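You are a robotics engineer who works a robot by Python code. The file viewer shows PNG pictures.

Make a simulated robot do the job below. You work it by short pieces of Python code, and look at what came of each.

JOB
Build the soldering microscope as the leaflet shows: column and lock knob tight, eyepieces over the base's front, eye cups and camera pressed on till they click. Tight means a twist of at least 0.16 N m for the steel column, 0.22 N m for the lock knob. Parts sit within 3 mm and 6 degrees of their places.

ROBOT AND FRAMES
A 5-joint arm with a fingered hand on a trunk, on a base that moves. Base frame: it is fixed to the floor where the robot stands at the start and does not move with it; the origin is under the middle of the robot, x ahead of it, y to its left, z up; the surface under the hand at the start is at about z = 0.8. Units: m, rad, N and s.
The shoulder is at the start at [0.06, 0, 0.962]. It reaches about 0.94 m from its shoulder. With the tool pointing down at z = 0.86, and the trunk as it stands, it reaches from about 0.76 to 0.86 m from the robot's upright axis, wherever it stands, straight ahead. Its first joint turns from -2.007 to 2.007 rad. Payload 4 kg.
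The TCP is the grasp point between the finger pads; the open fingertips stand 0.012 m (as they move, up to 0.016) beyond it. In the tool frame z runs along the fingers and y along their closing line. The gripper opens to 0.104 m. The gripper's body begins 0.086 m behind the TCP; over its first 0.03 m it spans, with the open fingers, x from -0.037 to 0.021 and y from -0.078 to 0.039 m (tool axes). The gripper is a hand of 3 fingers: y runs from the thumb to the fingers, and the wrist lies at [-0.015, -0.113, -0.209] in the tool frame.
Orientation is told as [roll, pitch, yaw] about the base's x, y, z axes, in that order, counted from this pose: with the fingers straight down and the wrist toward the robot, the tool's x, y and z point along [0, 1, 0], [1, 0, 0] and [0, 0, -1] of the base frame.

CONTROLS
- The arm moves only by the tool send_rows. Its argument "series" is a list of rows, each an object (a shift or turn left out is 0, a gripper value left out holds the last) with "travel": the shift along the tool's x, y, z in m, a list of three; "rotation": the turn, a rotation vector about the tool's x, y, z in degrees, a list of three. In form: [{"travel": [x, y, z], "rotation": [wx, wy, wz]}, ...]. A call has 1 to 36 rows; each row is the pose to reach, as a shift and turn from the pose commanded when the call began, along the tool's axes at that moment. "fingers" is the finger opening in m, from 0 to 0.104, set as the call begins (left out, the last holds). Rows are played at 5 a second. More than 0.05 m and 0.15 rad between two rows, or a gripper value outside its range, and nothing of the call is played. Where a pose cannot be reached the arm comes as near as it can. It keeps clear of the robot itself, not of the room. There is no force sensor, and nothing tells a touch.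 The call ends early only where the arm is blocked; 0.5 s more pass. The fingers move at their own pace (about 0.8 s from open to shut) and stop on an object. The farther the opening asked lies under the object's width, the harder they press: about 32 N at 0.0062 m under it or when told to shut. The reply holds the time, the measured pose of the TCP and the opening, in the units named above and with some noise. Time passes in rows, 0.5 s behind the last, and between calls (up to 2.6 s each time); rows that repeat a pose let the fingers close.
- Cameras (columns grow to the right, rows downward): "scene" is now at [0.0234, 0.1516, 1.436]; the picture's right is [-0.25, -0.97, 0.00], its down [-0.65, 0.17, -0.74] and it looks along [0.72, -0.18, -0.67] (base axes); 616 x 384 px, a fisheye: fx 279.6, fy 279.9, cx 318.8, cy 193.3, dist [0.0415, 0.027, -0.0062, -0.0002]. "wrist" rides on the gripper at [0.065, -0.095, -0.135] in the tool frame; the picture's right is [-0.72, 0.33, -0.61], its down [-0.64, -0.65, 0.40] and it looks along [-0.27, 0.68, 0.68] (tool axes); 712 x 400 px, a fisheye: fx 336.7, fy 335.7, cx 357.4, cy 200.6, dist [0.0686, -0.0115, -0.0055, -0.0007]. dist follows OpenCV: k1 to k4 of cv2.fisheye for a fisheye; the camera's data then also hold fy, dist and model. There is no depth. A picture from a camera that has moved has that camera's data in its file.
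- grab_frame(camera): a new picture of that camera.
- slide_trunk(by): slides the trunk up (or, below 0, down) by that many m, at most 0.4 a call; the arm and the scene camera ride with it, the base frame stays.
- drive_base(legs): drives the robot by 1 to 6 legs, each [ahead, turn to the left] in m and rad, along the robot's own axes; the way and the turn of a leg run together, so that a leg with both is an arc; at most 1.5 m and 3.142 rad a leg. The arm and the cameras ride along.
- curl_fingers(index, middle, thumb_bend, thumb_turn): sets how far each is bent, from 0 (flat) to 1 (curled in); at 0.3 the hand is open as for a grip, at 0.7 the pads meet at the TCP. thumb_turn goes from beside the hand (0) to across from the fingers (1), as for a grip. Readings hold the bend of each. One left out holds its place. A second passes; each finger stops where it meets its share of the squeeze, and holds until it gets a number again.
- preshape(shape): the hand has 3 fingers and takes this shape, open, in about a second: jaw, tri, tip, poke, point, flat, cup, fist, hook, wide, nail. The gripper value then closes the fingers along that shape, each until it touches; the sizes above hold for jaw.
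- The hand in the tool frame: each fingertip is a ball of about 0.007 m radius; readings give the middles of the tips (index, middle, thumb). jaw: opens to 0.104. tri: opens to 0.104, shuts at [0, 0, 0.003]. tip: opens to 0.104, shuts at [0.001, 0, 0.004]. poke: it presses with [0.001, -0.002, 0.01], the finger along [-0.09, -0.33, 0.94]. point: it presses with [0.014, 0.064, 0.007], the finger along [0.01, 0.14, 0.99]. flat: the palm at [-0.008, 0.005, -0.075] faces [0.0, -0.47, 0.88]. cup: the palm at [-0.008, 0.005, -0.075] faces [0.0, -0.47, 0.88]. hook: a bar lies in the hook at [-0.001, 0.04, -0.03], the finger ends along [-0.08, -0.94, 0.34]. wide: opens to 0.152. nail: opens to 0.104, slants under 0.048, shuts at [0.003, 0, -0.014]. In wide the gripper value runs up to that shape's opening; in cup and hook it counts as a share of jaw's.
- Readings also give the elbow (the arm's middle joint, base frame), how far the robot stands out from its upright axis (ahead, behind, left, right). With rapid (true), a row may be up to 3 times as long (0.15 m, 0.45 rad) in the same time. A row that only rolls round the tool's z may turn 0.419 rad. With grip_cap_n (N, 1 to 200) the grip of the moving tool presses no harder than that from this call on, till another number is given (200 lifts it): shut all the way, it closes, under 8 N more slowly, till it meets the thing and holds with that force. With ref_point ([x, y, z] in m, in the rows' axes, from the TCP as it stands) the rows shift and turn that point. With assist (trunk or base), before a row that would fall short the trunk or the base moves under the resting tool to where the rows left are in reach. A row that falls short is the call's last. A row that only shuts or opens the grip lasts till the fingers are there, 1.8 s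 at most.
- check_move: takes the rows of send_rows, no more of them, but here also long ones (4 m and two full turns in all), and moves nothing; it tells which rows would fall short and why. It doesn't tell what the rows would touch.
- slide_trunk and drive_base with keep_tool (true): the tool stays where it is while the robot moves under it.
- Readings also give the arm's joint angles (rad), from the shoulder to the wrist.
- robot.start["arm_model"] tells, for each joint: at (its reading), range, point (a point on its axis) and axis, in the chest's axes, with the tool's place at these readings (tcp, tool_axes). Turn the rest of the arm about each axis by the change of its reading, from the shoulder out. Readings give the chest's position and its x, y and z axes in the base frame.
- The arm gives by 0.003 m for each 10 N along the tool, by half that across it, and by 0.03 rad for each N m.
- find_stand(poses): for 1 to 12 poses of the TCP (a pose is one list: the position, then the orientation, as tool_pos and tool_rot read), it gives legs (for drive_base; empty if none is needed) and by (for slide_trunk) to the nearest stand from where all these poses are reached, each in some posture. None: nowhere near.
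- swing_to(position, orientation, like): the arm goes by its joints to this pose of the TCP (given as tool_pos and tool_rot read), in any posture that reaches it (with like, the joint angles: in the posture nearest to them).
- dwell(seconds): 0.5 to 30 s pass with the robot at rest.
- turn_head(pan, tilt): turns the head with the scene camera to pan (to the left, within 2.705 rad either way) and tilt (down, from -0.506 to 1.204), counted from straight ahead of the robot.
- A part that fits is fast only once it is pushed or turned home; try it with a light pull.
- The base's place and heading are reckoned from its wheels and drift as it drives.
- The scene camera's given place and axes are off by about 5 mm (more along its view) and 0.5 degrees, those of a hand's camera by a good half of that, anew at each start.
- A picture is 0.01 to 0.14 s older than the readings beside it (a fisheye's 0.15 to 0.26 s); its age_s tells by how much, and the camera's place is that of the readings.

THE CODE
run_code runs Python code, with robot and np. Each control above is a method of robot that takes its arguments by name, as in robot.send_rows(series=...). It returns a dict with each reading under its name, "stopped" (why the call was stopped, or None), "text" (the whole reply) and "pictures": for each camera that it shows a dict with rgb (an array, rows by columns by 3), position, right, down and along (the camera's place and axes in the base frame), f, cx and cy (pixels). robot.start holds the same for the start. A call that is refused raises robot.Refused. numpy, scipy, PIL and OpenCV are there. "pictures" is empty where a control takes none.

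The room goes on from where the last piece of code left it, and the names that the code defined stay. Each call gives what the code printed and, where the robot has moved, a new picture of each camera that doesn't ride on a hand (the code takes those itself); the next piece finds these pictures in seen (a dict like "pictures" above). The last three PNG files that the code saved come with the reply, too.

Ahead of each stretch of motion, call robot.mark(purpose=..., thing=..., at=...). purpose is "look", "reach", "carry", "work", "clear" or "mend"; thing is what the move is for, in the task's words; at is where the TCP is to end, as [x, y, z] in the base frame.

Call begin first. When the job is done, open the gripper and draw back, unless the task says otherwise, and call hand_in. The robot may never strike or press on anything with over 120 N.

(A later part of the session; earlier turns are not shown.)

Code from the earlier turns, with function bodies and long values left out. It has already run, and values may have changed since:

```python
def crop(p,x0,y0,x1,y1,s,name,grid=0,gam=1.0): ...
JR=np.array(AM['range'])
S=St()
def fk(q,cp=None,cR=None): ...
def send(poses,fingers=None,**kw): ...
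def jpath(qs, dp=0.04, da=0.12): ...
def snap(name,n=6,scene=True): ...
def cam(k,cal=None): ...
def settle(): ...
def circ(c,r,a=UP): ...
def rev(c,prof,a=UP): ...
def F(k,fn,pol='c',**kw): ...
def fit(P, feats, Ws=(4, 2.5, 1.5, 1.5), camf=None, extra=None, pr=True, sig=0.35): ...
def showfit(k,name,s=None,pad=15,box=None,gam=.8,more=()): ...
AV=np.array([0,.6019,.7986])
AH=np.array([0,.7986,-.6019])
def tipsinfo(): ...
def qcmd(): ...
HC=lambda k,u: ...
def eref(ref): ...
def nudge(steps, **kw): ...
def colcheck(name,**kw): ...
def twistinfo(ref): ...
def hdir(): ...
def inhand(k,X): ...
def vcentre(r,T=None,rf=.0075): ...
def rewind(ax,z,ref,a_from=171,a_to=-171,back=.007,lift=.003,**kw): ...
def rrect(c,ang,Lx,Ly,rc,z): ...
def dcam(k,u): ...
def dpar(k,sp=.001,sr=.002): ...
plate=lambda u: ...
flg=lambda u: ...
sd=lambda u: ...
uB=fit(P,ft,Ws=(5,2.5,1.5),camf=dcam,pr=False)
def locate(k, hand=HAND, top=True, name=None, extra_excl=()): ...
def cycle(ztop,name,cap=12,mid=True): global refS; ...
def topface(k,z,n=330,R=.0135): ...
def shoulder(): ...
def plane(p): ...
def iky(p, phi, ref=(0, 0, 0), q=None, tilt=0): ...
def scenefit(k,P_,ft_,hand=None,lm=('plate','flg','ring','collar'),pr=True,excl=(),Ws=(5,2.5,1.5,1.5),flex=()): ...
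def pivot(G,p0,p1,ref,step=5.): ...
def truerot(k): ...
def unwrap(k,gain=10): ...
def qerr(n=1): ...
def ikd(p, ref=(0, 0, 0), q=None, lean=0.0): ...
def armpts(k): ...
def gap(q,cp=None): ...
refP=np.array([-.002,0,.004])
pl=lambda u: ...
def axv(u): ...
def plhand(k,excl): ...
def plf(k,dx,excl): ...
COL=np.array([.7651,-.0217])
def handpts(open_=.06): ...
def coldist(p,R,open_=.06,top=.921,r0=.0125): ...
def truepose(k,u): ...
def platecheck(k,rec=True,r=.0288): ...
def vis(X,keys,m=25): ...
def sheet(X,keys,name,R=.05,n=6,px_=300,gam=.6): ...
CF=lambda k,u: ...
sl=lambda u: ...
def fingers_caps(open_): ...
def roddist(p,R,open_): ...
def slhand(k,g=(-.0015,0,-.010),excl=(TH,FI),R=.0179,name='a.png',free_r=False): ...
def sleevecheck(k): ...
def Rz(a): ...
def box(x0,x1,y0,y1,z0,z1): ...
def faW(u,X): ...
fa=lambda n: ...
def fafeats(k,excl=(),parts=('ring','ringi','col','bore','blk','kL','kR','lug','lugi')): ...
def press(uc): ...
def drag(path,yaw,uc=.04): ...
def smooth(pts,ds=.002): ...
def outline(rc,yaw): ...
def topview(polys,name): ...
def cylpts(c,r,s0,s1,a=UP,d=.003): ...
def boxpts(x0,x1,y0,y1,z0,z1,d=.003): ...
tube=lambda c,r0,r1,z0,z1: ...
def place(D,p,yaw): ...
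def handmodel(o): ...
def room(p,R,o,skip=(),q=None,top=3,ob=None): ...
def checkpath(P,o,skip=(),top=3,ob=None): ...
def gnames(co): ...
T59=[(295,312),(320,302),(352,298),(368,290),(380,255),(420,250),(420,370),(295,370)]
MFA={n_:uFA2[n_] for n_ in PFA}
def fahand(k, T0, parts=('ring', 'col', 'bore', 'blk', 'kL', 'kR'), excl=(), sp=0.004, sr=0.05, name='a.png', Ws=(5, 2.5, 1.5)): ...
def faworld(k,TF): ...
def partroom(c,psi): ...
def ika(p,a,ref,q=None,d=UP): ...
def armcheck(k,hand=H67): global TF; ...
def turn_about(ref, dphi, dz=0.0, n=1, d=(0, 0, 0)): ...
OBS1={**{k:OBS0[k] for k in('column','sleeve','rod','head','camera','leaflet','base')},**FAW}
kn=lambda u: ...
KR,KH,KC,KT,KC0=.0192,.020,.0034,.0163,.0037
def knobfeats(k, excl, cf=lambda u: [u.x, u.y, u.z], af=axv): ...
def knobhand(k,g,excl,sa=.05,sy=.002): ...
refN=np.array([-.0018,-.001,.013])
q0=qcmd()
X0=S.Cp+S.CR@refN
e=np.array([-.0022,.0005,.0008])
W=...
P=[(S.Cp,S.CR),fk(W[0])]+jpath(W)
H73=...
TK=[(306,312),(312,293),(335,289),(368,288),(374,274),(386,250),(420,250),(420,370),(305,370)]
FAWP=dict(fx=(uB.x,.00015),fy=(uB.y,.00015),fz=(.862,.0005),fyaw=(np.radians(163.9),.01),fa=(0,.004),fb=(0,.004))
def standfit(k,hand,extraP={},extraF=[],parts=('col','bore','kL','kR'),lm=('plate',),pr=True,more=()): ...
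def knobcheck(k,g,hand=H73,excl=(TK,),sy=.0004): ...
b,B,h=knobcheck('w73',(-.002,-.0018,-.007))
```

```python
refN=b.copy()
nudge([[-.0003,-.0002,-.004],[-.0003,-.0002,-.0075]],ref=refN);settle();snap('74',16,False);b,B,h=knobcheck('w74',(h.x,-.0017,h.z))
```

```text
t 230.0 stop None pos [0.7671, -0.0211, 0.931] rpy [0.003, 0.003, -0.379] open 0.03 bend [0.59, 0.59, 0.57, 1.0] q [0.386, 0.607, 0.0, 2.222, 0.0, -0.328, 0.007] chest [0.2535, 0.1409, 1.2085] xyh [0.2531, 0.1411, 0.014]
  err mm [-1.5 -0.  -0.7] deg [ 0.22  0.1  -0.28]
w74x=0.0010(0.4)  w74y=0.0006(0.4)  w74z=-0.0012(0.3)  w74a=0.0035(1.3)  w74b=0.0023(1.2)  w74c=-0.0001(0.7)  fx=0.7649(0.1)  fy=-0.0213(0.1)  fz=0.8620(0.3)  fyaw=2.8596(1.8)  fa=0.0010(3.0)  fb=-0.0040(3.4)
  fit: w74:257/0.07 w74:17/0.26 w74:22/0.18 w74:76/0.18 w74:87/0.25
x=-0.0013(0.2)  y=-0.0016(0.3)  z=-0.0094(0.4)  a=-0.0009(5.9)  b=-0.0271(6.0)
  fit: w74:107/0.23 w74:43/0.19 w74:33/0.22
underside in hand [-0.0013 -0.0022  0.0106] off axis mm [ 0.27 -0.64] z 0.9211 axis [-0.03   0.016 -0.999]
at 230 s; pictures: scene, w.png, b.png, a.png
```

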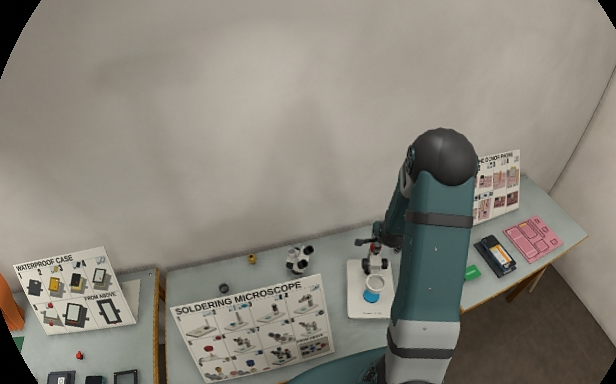

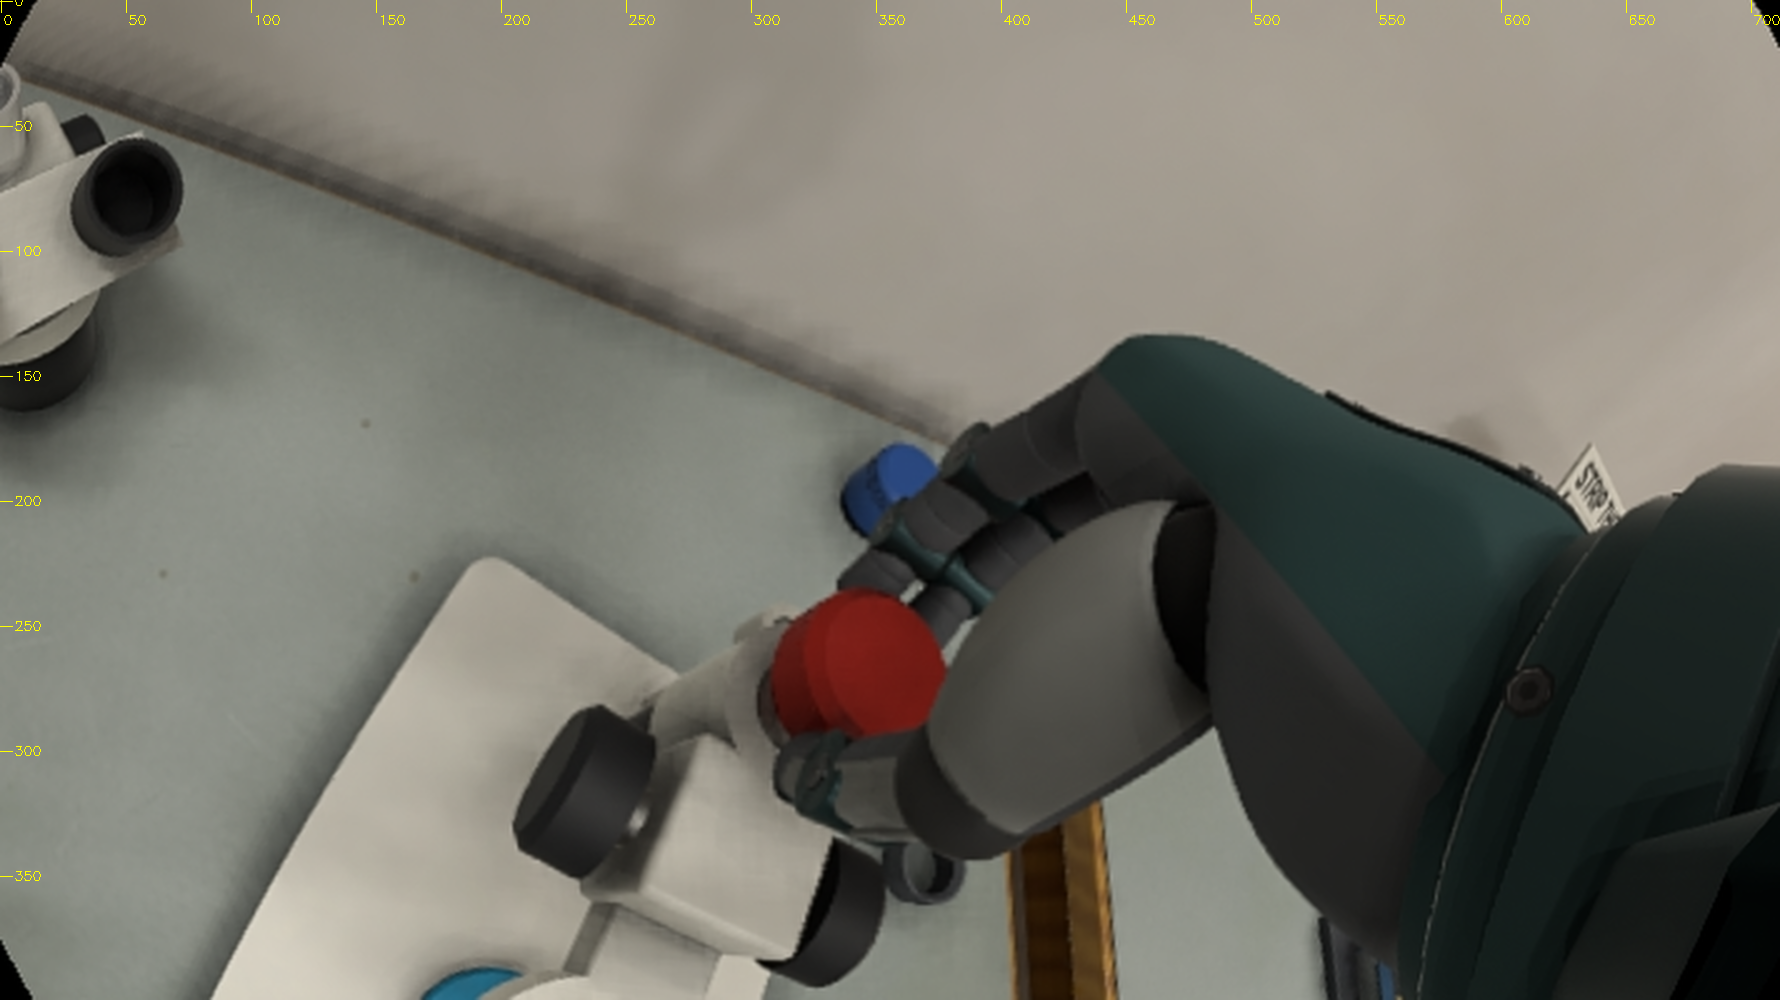

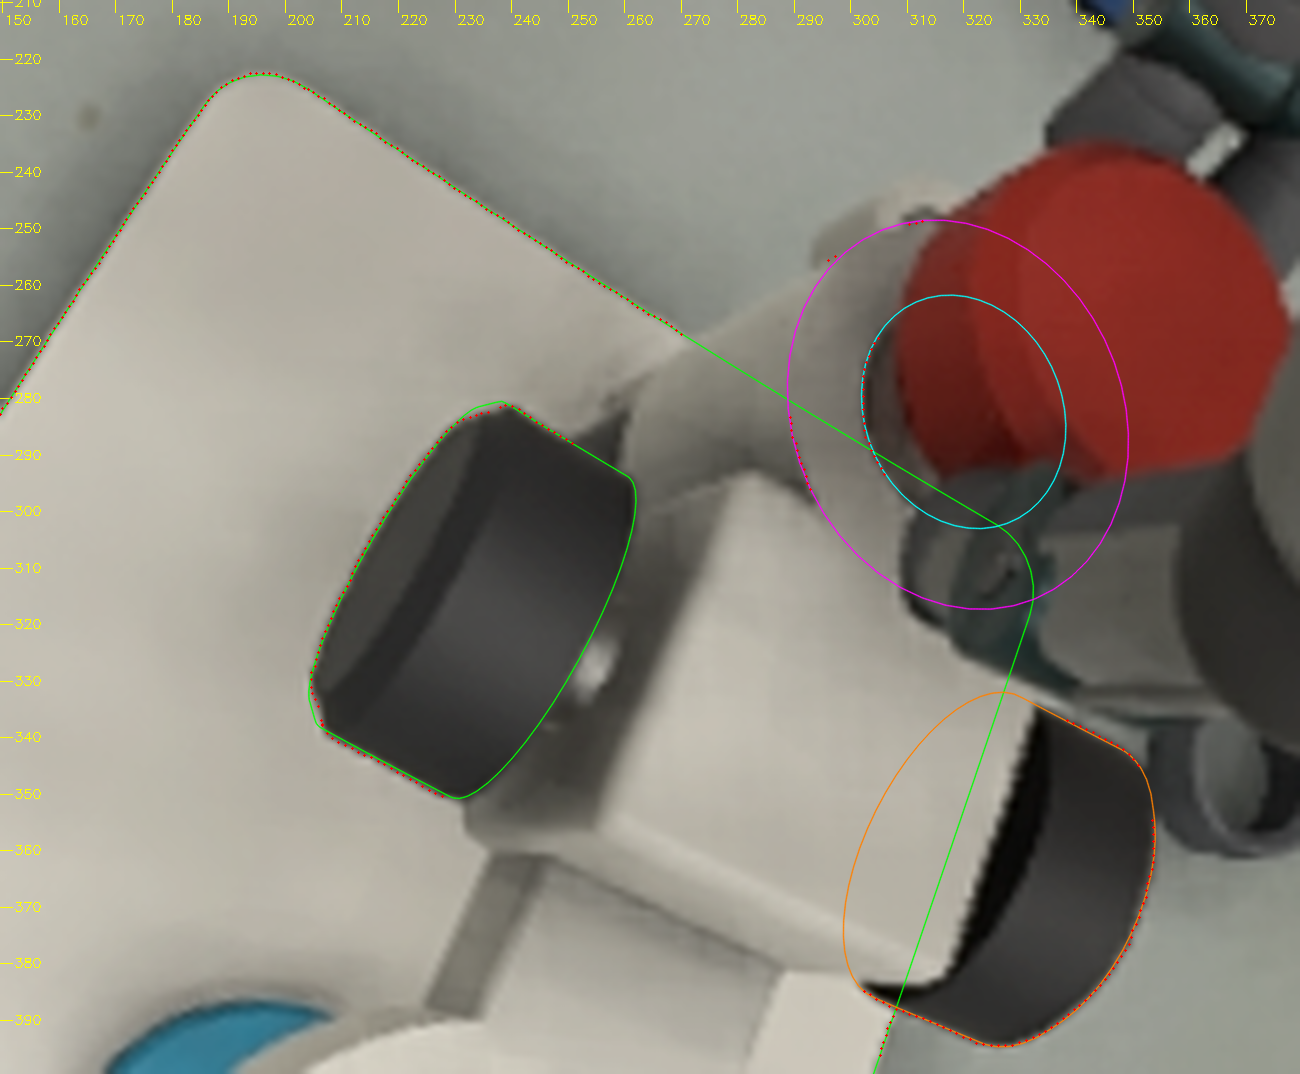

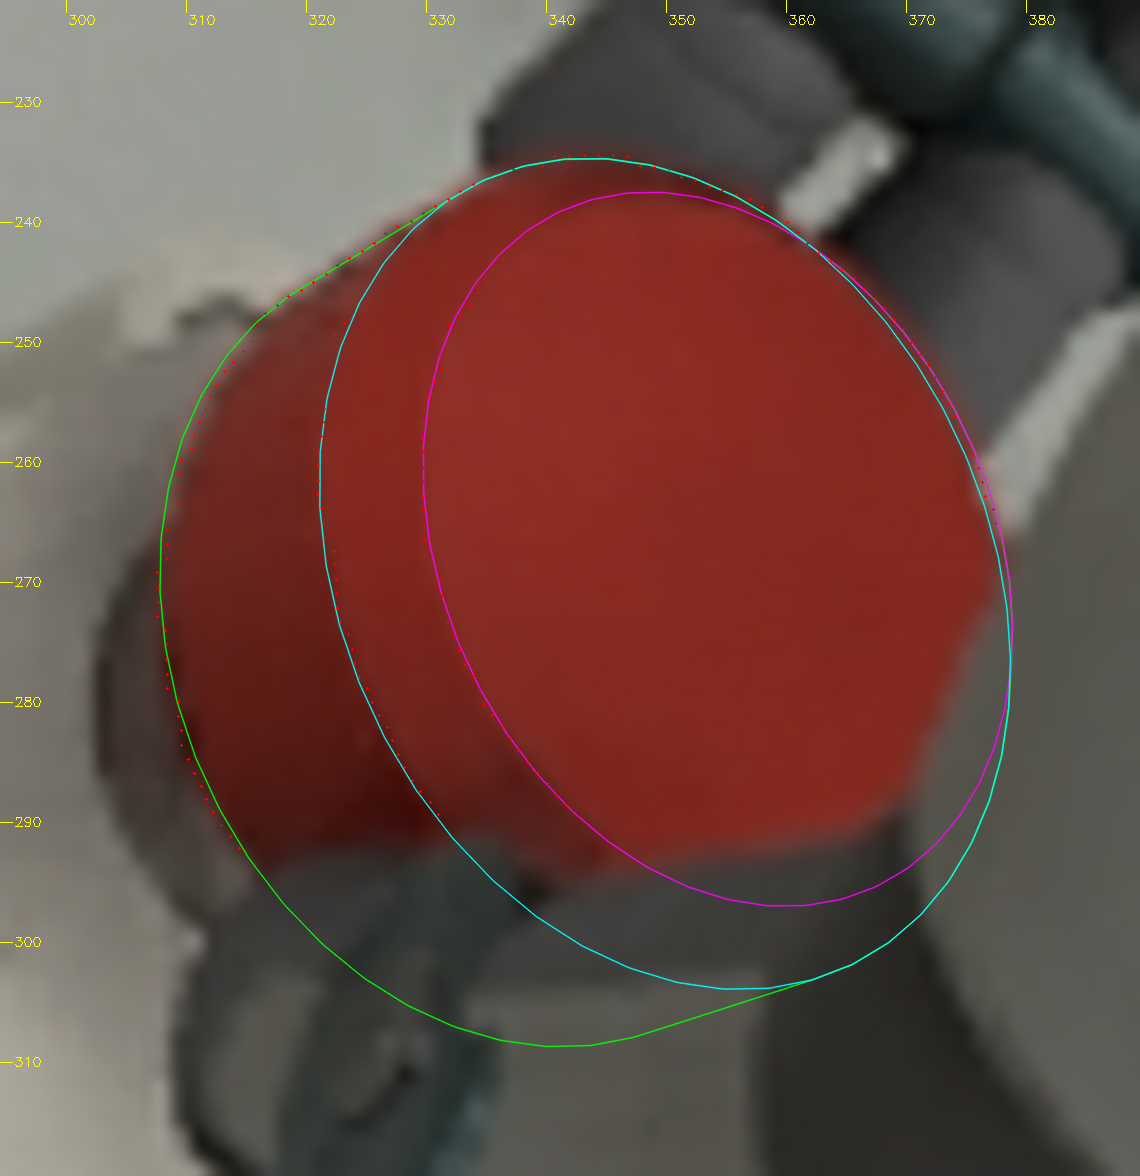

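```python
e0=eref(refN)
nudge([[-.0001,.0004,-.001],[-.0001,.0004,-.003],[-.0001,.0004,-.0055]],ref=refN);e1=eref(refN);print(e0*1000,e1*1000)
if e1[2]-e0[2]<.002:
    nudge([[0,0,-.002],[0,0,-.004]],ref=refN);print(eref(refN)*1000)
settle();snap('75',16,False);b,B,h=knobcheck('w75',(h.x,-.0017,h.z))
```

```text
t 231.3 stop None pos [0.7667, -0.0195, 0.9262] rpy [0.003, 0.003, -0.379] open 0.03 bend [0.59, 0.59, 0.57, 1.0] q [0.386, 0.621, 0.0, 2.22, 0.0, -0.342, 0.007] chest [0.2536, 0.1408, 1.2085] xyh [0.2531, 0.1411, 0.014]
  err mm [-1.8  1.2  0. ] deg [ 0.22  0.1  -0.32]
[-1.559  -1.5858  1.6246] [-2.6031 -0.6105 -0.0152]
t 231.9 stop None pos [0.7678, -0.0196, 0.9252] rpy [0.003, 0.001, -0.379] open 0.03 bend [0.59, 0.6, 0.57, 1.0] q [0.386, 0.627, 0.0, 2.218, 0.0, -0.349, 0.007] chest [0.2532, 0.1409, 1.2086] xyh [0.2531, 0.1411, 0.014]
  err mm [-0.7  1.1  3. ] deg [ 0.18 -0.01 -0.32]
[-0.5733 -0.9736  1.6559]
w75x=-0.0002(0.3)  w75y=0.0002(0.4)  w75z=0.0011(0.4)  w75a=0.0025(1.3)  w75b=0.0021(1.2)  w75c=-0.0016(0.7)  fx=0.7649(0.1)  fy=-0.0213(0.1)  fz=0.8617(0.3)  fyaw=2.8600(1.9)  fa=-0.0007(3.2)  fb=-0.0018(3.6)
  fit: w75:262/0.06 w75:13/0.28 w75:3/0.01 w75:65/0.20 w75:90/0.25
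x=-0.0016(0.2)  y=-0.0016(0.3)  z=-0.0095(0.4)  a=0.0135(6.2)  b=-0.0130(6.1)
  fit: w75:107/0.31 w75:42/0.16 w75:29/0.26
underside in hand [-0.0014 -0.0018  0.0105] off axis mm [ 0.25 -0.44] z 0.9140 axis [-0.009  0.024 -1.   ]
at 232 s; pictures: scene, w.png, b.png, a.png
```

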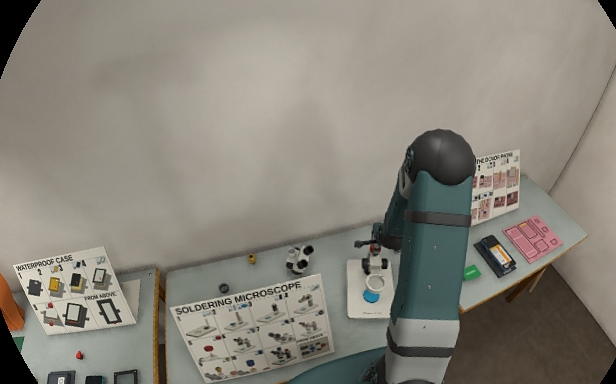

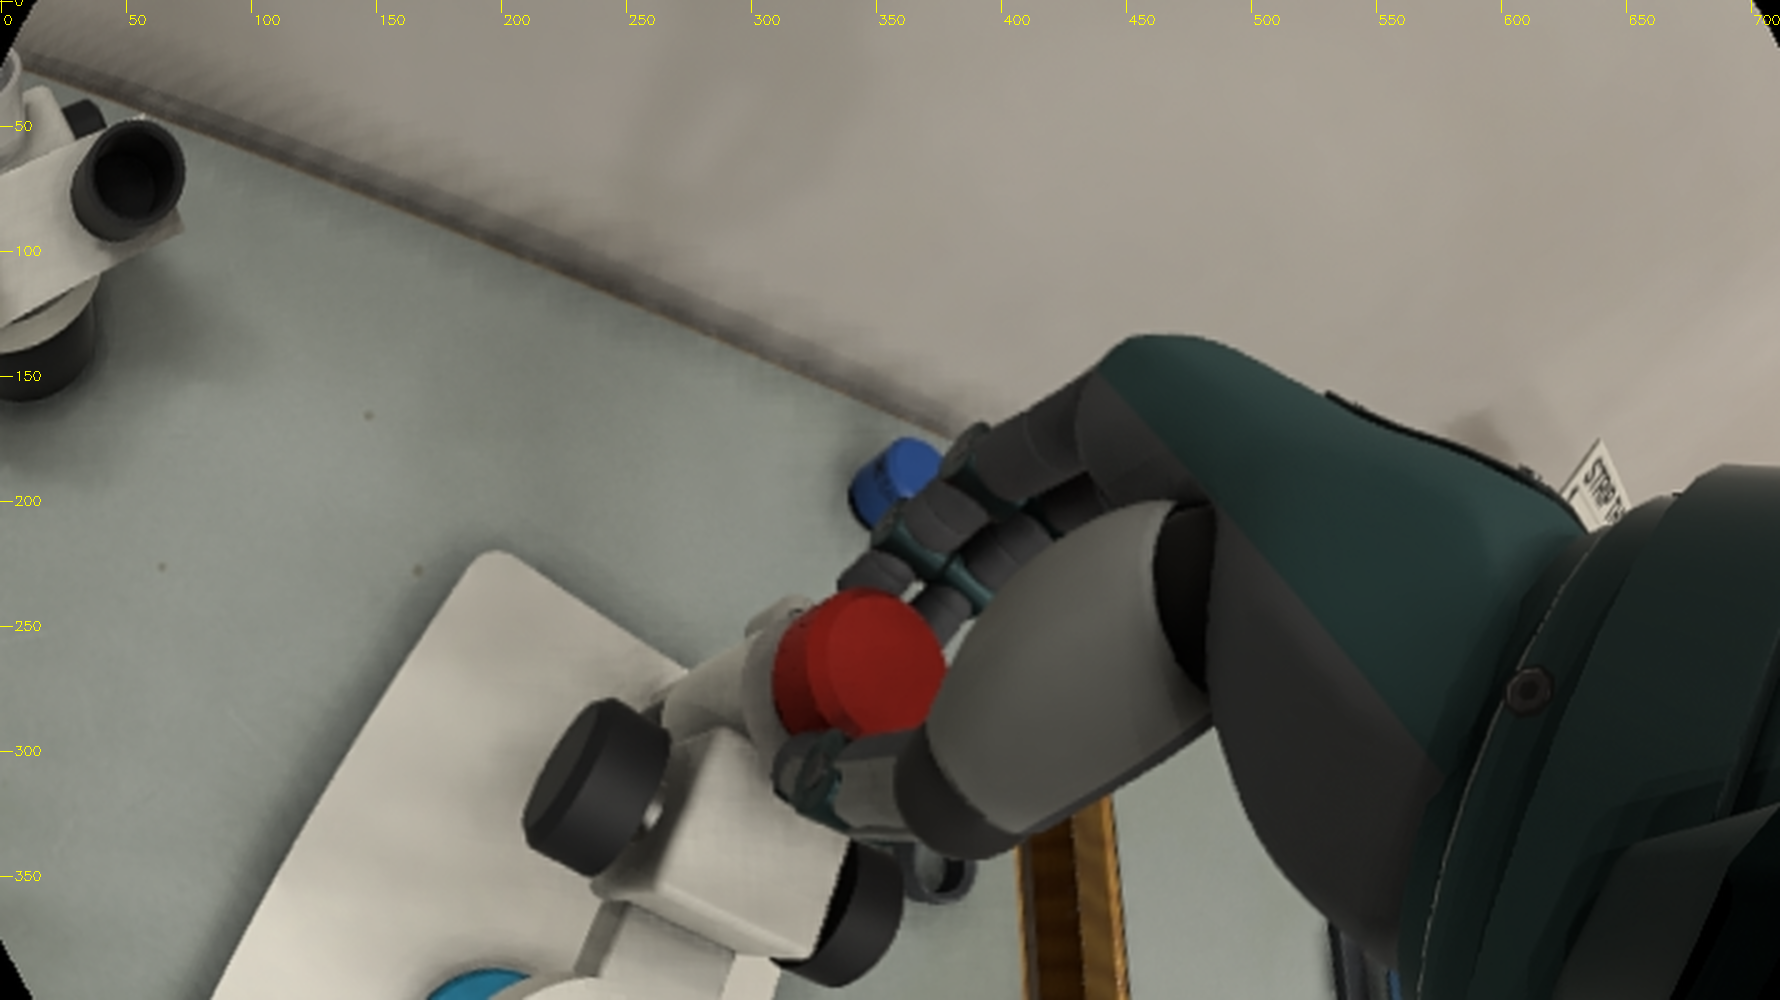

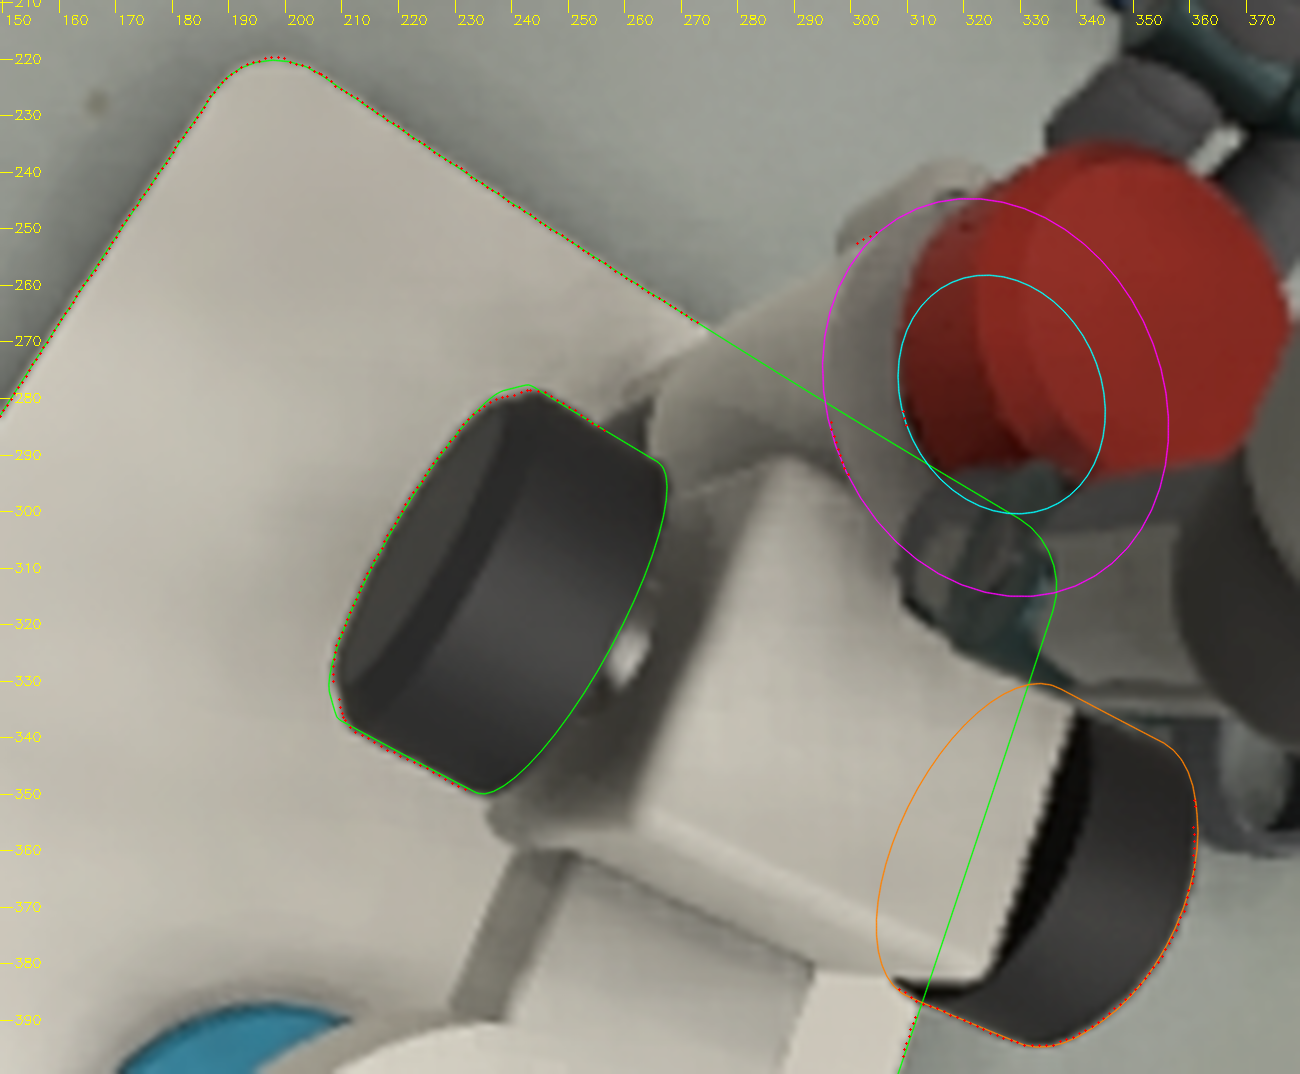

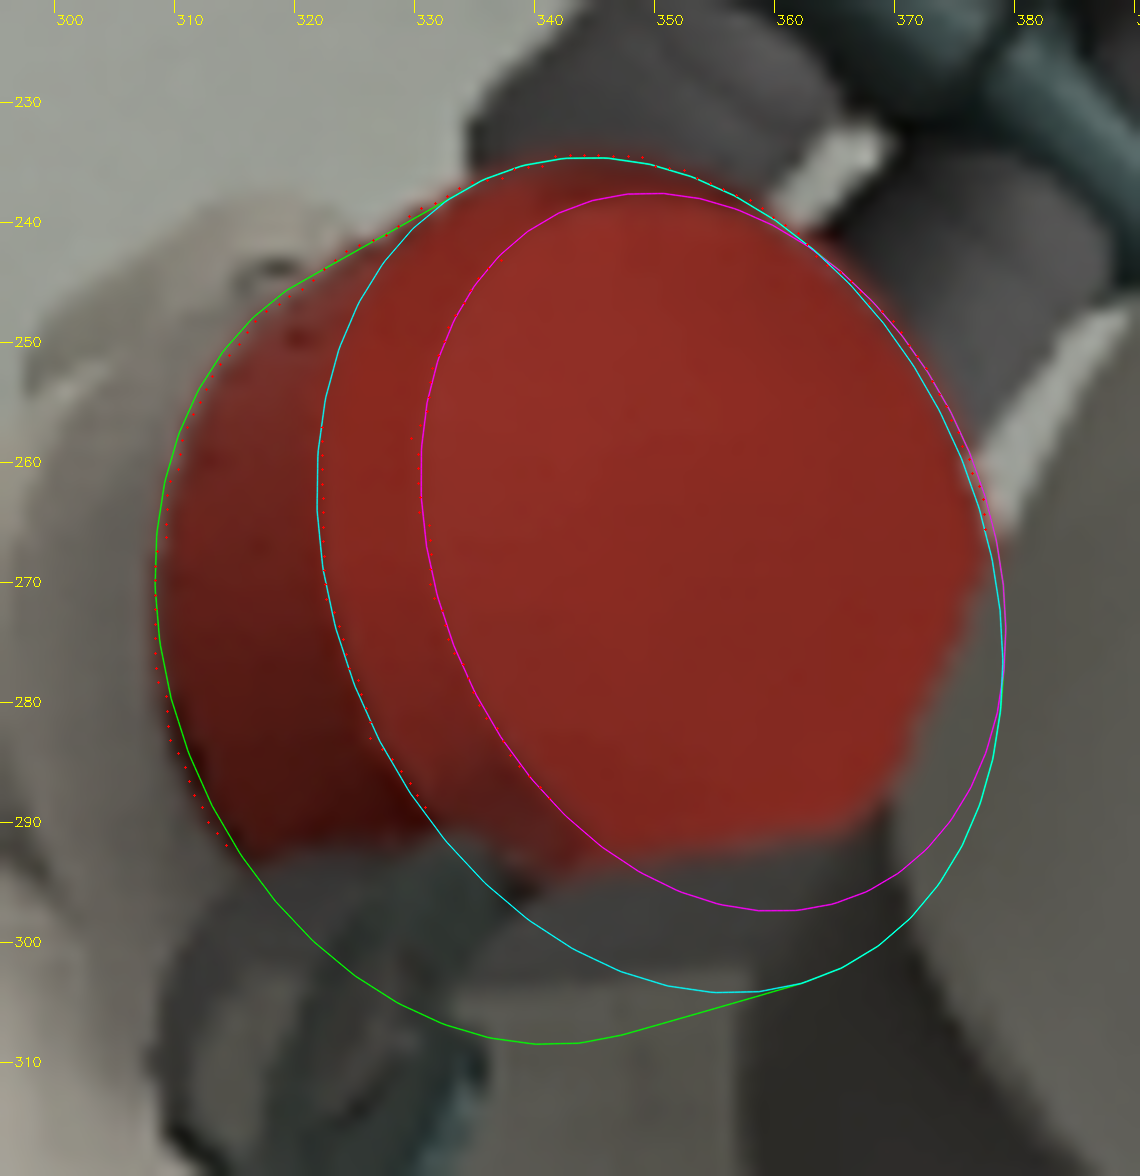

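```python
import inspect, time
crop(cam('w75'),0,0,712,400,2.5,'w.png',50)
```

```text
at 232 s; pictures: w.png
```

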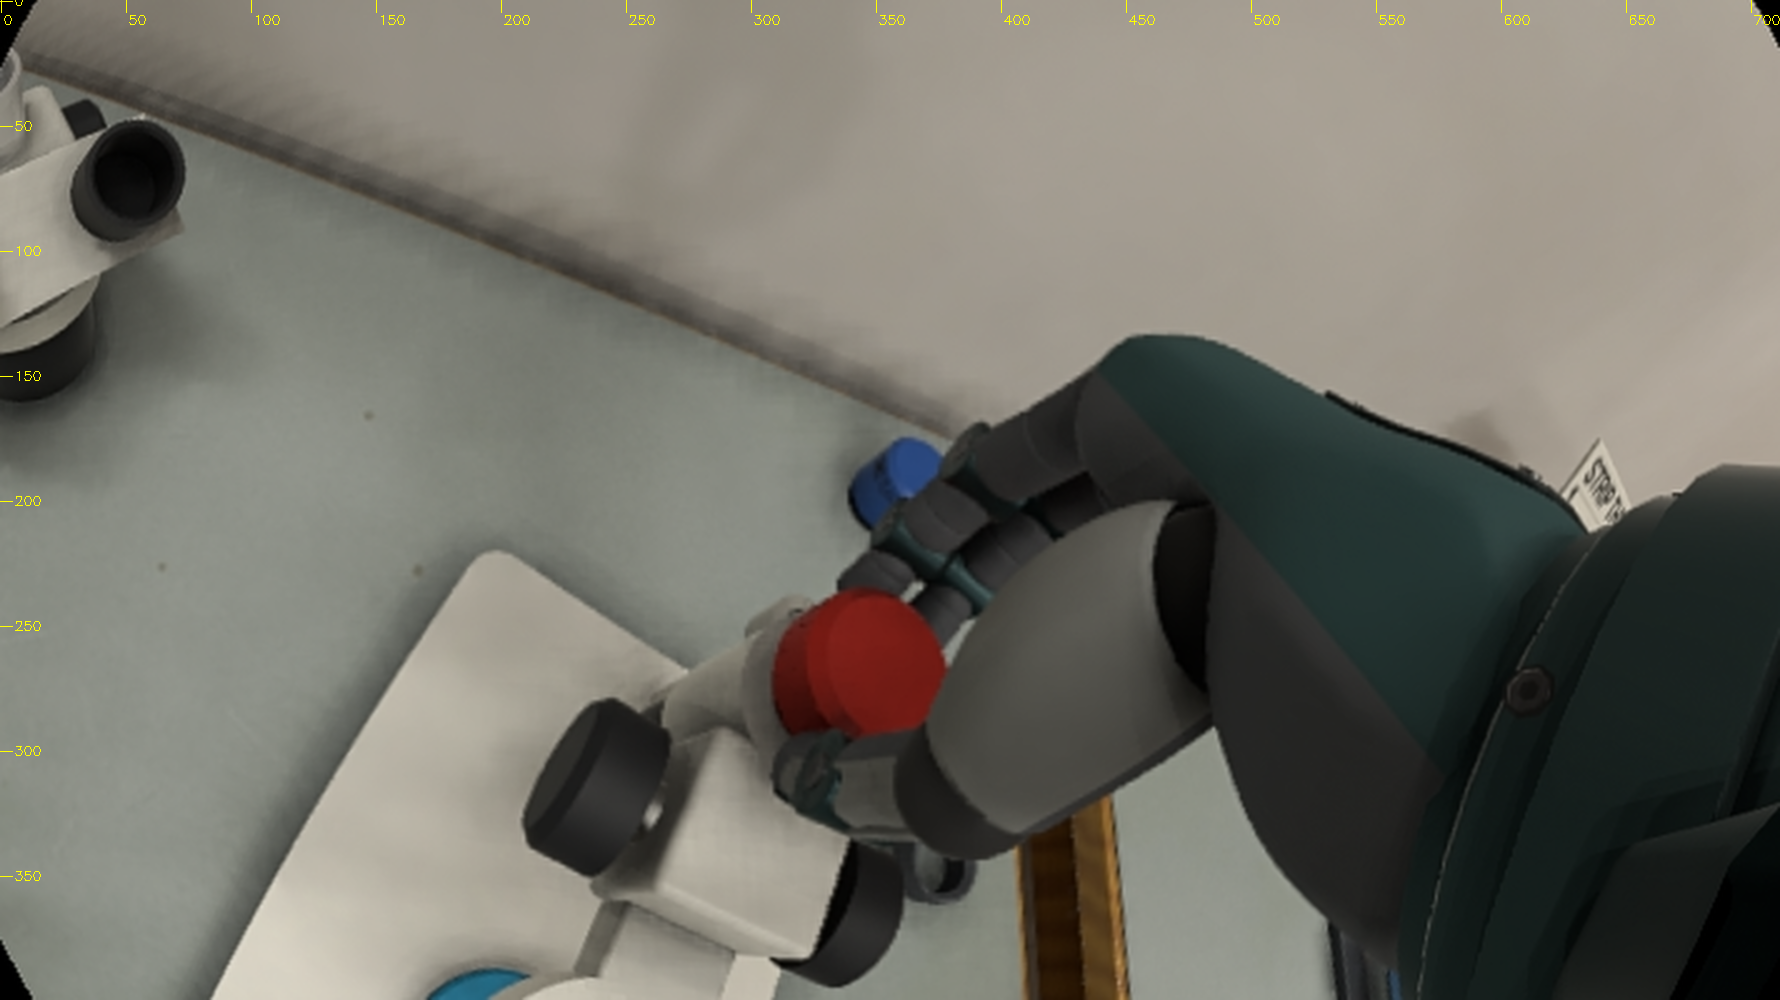

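```python
print(S.q,S.Cp,JR,AH,AV);tipsinfo()
print(robot.start['arm_model'])
```

```text
[ 0.386  0.628  0.     2.218  0.    -0.349  0.007] [ 0.7685 -0.0207  0.9222] [[-1.9548  1.9548]
 [-0.3142  2.7053]
 [ 0.      0.    ]
 [ 0.0349  2.5656]
 [ 0.      0.    ]
 [-2.0071  2.0071]
 [-3.002   3.002 ]] [ 0.      0.7986 -0.6019] [0.     0.6019 0.7986]
t 232.4 bend [0.59, 0.6, 0.57, 1.0] open 0.03 tips [[0.0061, 0.0208, 0.0037], [-0.0106, 0.021, 0.0037], [0.0002, -0.0249, 0.003]] h [ 0.0144  0.0145 -0.0217] v [ 0.0155  0.0156 -0.0126]
{'at': [0.61854, 0.36303, 0.0, 1.41703, 0.0, 0.71558, -0.01518], 'range': [[-1.95477, 1.95477], [-0.31416, 2.70526], [0.0, 0.0], [0.03491, 2.56563], [0.0, 0.0], [-2.00713, 2.00713], [-3.00197, 3.00197]], 'point': [[0.06, 0.0, -0.0999], [0.06, 0.0, 0.0001], [0.0894, -0.021, 0.0952], [0.1866, -0.0901, 0.304], [0.2834, -0.159, 0.317], [0.4756, -0.2958, 0.2669], [0.5099, -0.3202, 0.211]], 'axis': [[0.0, 0.0, -1.0], [0.5799, 0.8147, 0.0], [0.0, 0.0, 0.0], [0.5799, 0.8147, 0.0], [0.0, 0.0, 0.0], [0.5799, 0.8147, 0.0], [0.4904, -0.349, -0.7986]], 'slides': [False, False, False, False, False, False, False], 'tcp': [0.5763, -0.3497, 0.0576], 'tool_axes': [[0.57, 0.8216, -0.0091], [0.8217, -0.57, 0.0], [-0.0052, -0.0075, -1.0]]}
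at 232 s; pictures: none, as the robot has not moved
```

```python
refK=np.array([-.0015,-.0016,.004]);GK=S.Cp+S.CR@refK;print(GK,eref(refK))
q=qcmd();P=[]
for ph in (-3,-8,-13,-18,-23,-27.5,-31,-33): q=iky(GK,np.radians(ph),refK,q);P.append(fk(q))
robot.mark(purpose='work',thing='lock knob',at=P[-1][0].tolist())
r=send(P);twistinfo(refK);snap('76');print(S.q)
```

```text
[ 0.7665 -0.0215  0.9182] [-0.0004 -0.001   0.0016]
t 234.4 stop None pos [0.7652, -0.0228, 0.9219] rpy [0.43, -0.003, -0.922] open 0.0305 bend [0.58, 0.6, 0.57, 1.0] q [0.429, 0.67, 0.0, 2.318, 0.0, -0.606, 0.648] chest [0.2536, 0.1409, 1.2085] xyh [0.2531, 0.1411, 0.014]
  err mm [-2.   0.2 -0.6] deg [-0.11 -0.14 -0.03]
ref [ 0.7643 -0.0228  0.9196] err mm [-2.2 -1.3  1.4] rot err mrad [-1.3 -1.6  1. ] dq7 -0.0019
t 234.4 bend [0.58, 0.6, 0.57, 1.0] open 0.0305 tips [[0.0059, 0.0221, 0.0039], [-0.0106, 0.021, 0.0037], [0.0009, -0.0246, 0.0029]] h [ 0.0153  0.0145 -0.0214] v [ 0.0164  0.0156 -0.0125]
[ 0.429  0.67   0.     2.318  0.    -0.606  0.648]
at 234 s; pictures: scene, w.png
```

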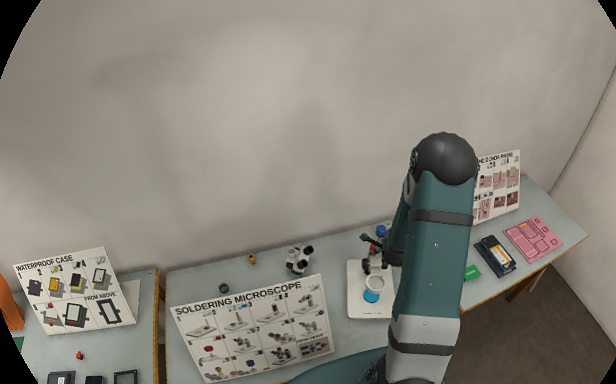

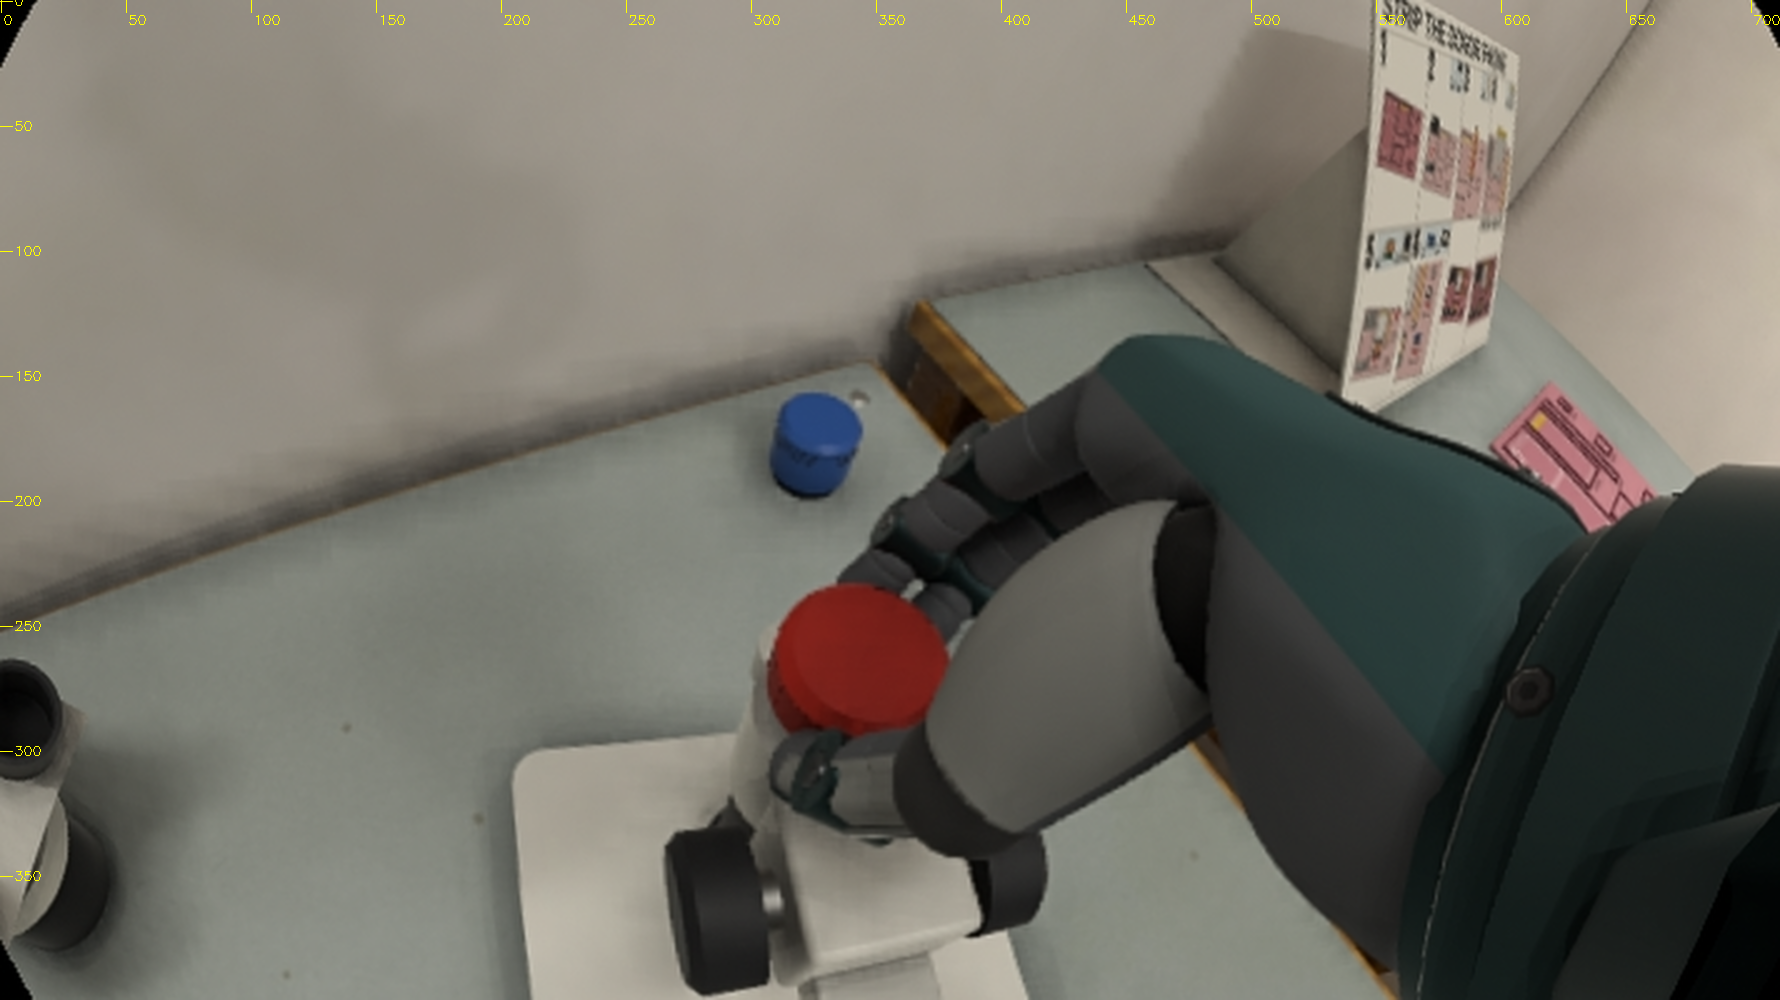

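```python
refT=np.array([0,-.035,.003]);pl=plane(np.r_[COL,0]);ea=np.array([np.cos(pl),np.sin(pl),0]);el=np.array([-np.sin(pl),np.cos(pl),0])
C0=np.array([.7651+.002,-.0217+.0005,0]);RD=.0115
q0=qcmd();q1=iky(GK+[0,0,.008],np.radians(-28),refK,q0);q2=iky(GK+[0,0,.021]+ea*.003,np.radians(-13),refK,q1);q3=iky(C0-ea*RD+[0,0,.9455],0,refT,q2)
P=[fk(q0)]+jpath([q0,q1,q2,q3],dp=.012,da=.11)
for p,R in P: print((p+R@refT).round(4),(p+R@[-.011,.035,.004]).round(4),(p+R@[.006,.035,.004]).round(4),'thumb r %.4f'%np.linalg.norm((p+R@refT)[:2]-COL[:2]))
```

```text
[0.747  0.0057 0.9197] [ 0.7817 -0.0559  0.9143] [ 0.794  -0.0465  0.9213] thumb r 0.0328
[0.7461 0.005  0.9236] [ 0.7829 -0.0554  0.9184] [ 0.795  -0.0454  0.9249] thumb r 0.0327
[0.7441 0.0034 0.9293] [ 0.7853 -0.0541  0.9249] [ 0.7969 -0.043   0.9302] thumb r 0.0327
[0.7427 0.0015 0.9344] [ 0.7882 -0.0527  0.9309] [ 0.7991 -0.0404  0.9352] thumb r 0.0322
[ 0.742  -0.0009  0.9388] [ 0.7917 -0.0514  0.936 ] [ 0.8017 -0.038   0.9392] thumb r 0.0311
[ 0.742  -0.0038  0.9405] [ 0.7956 -0.0501  0.938 ] [ 0.8046 -0.0358  0.9402] thumb r 0.0292
[ 0.7453 -0.0082  0.9421] [ 0.8026 -0.0499  0.9402] [ 0.8103 -0.0348  0.9413] thumb r 0.0240
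[ 0.752  -0.0141  0.9446] [ 0.8127 -0.0507  0.9434] [ 0.8191 -0.035   0.9436] thumb r 0.0151
[ 0.7563 -0.0173  0.9455] [ 0.8184 -0.0513  0.9447] [ 0.8242 -0.0353  0.9444] thumb r 0.0099
at 234 s; pictures: none, as the robot has not moved
```

```python
q2=iky(GK+[0,0,.0235]+ea*.003,np.radians(-13),refK,q1)
P=[fk(q0)]+jpath([q0,q1,q2,q3],dp=.012,da=.11)
robot.mark(purpose='reach',thing='lock knob',at=P[-1][0].tolist())
r=send(P,fingers=.056);twistinfo(refT);snap('77',scene=False)
```

```text
t 237.6 stop None pos [0.7878, -0.0283, 0.9493] rpy [-0.018, 0.006, -0.347] open 0.0564 bend [0.49, 0.48, 0.48, 1.0] q [0.384, 0.588, 0.0, 2.15, 0.0, -0.237, -0.03] chest [0.2537, 0.1408, 1.2085] xyh [0.2531, 0.1411, 0.014]
  err mm [-1.4  0.8  0.8] deg [ 0.25  0.27 -0.12]
ref [ 0.7559 -0.0177  0.9468] err mm [-0.4 -0.4  1.3] rot err mrad [ 4.   5.  -2.2] dq7 0.0041
t 237.6 bend [0.49, 0.48, 0.48, 1.0] open 0.0564 tips [[0.0059, 0.0348, 0.0041], [-0.0109, 0.0354, 0.005], [0.0003, -0.0357, 0.0031]] h [ 0.0253  0.0253 -0.0304] v [ 0.0242  0.0253 -0.019 ]
at 238 s; pictures: scene, w.png
```

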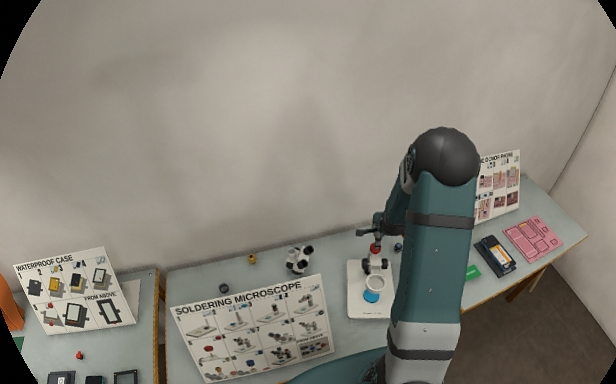

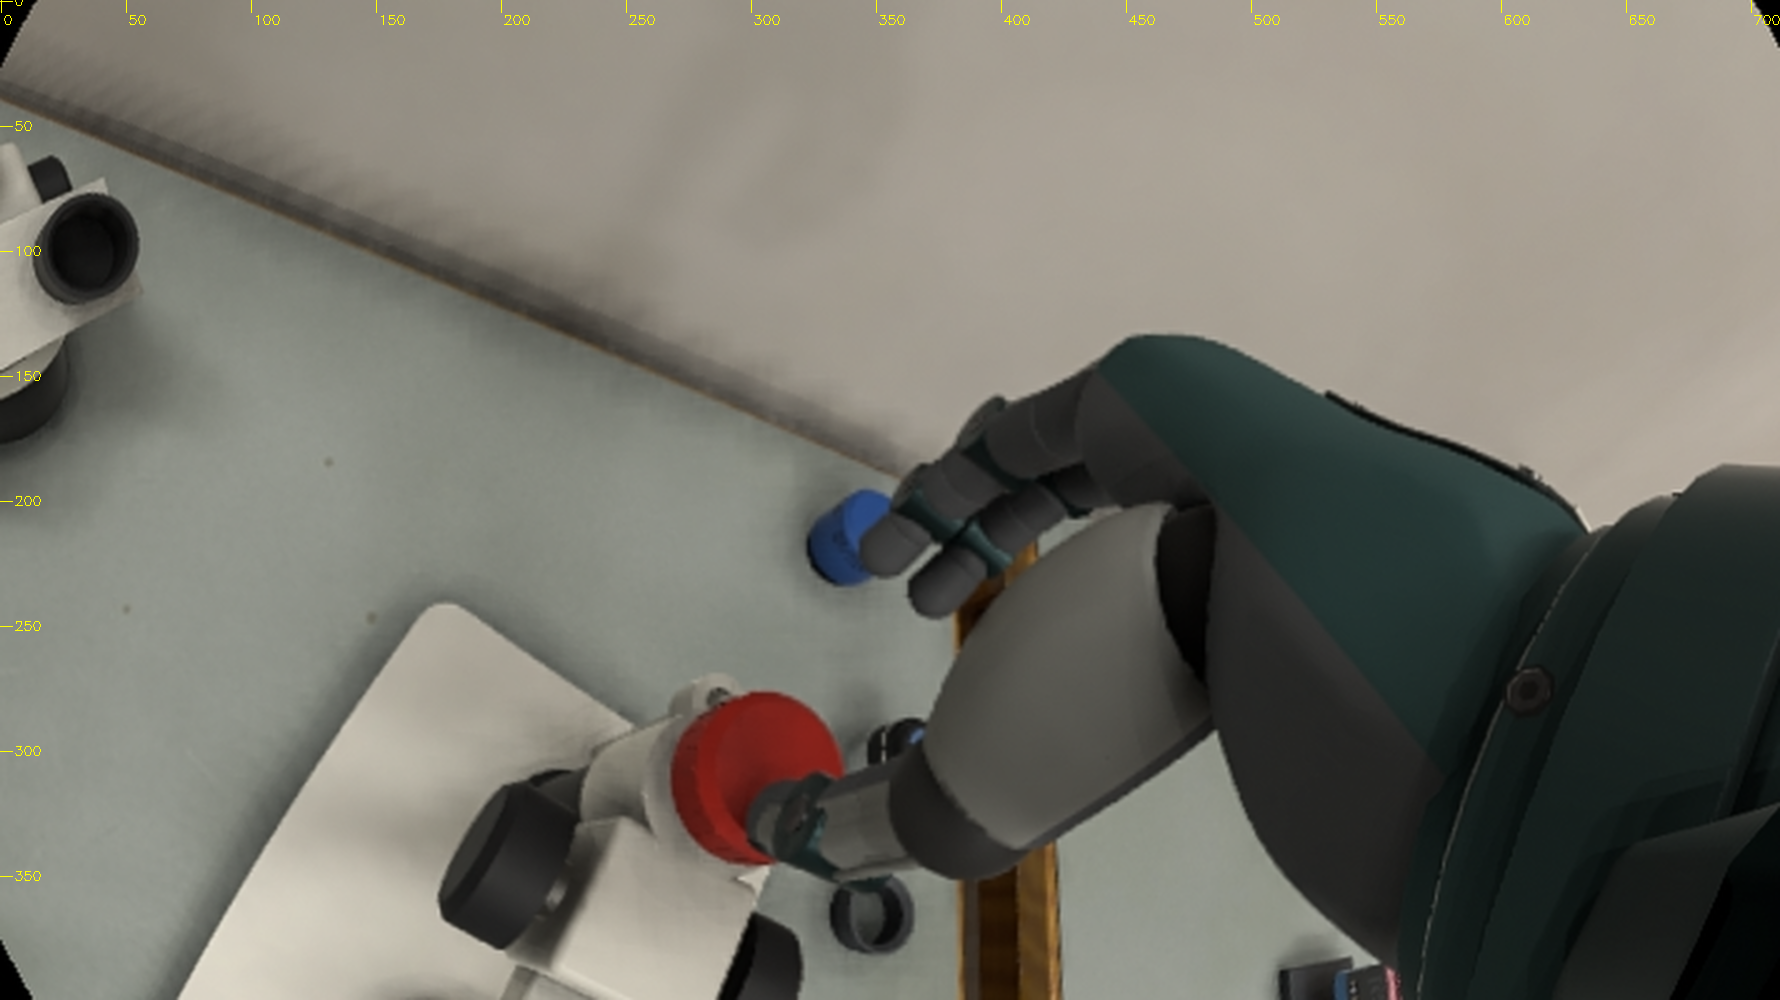

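```python
snap('77',scene=False)
H77=[(295,322),(305,310),(330,305),(356,303),(368,290),(372,260),(400,225),(470,195),(712,170),(712,400),(560,400),(480,300),(400,350),(355,356),(320,352),(298,342)]
def kn(k,z0=.934,hand=H77,parts=('col','bore','kL','kR'),tilt=0.0):
    ft=[F(k,lambda u:rev([u.fx+u.kx,u.fy+u.ky,u.kz],[(0,KT),(KC,KR),(KH-KC0,KR)],[u.ka,u.kb,-1]),[1,-.7,-.7],thr=6,excl=[hand]),F(k,lambda u:circ([u.fx+u.kx,u.fy+u.ky,u.kz],KT,[u.ka,u.kb,-1]),'b',thr=1.2,W=2,ang=(110,220),excl=[hand])]
    u=standfit(k,hand,dict(kx=(0,.0002),ky=(0,.0002),kz=(z0,.003),ka=(0,tilt),kb=(0,tilt)),ft,parts=parts);showfit(k,'b.png',box=(150,230,380,400))
    p,R=truepose(k,u);T=np.array(S.r['fingertips'])[2];t=p+R@T;d=t-[u.fx,u.fy,u.kz]
    print('knob top %.4f'%u.kz,'thumb rel mm: ahead %.1f left %.1f up %.1f'%(1e3*d@ea,1e3*d@el,1e3*d[2]),'true-cmd',((p-S.Cp)*1e3).round(1));return u
u=kn('w77')
```

```text
w77x=-0.0011(0.4)  w77y=0.0010(0.4)  w77z=0.0011(0.6)  w77a=-0.0011(1.2)  w77b=0.0009(1.2)  w77c=-0.0016(0.8)  fx=0.7650(0.1)  fy=-0.0216(0.1)  fz=0.8613(0.4)  fyaw=2.8606(10.0)  kz=0.9341(0.5)  fa=-0.0044(3.3)  fb=-0.0017(3.3)  kx=0.0001(0.2)  ky=-0.0004(0.2)
  fit: w77:242/0.05 w77:24/0.33 w77:4/1.38 w77:1/267816.04 w77:0/0.00 w77:131/0.15 w77:20/0.26
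knob top 0.9341 thumb rel mm: ahead -12.2 left 1.2 up 13.8 true-cmd [-1.8  0.3  2.2]
at 238 s; pictures: w.png, b.png
```

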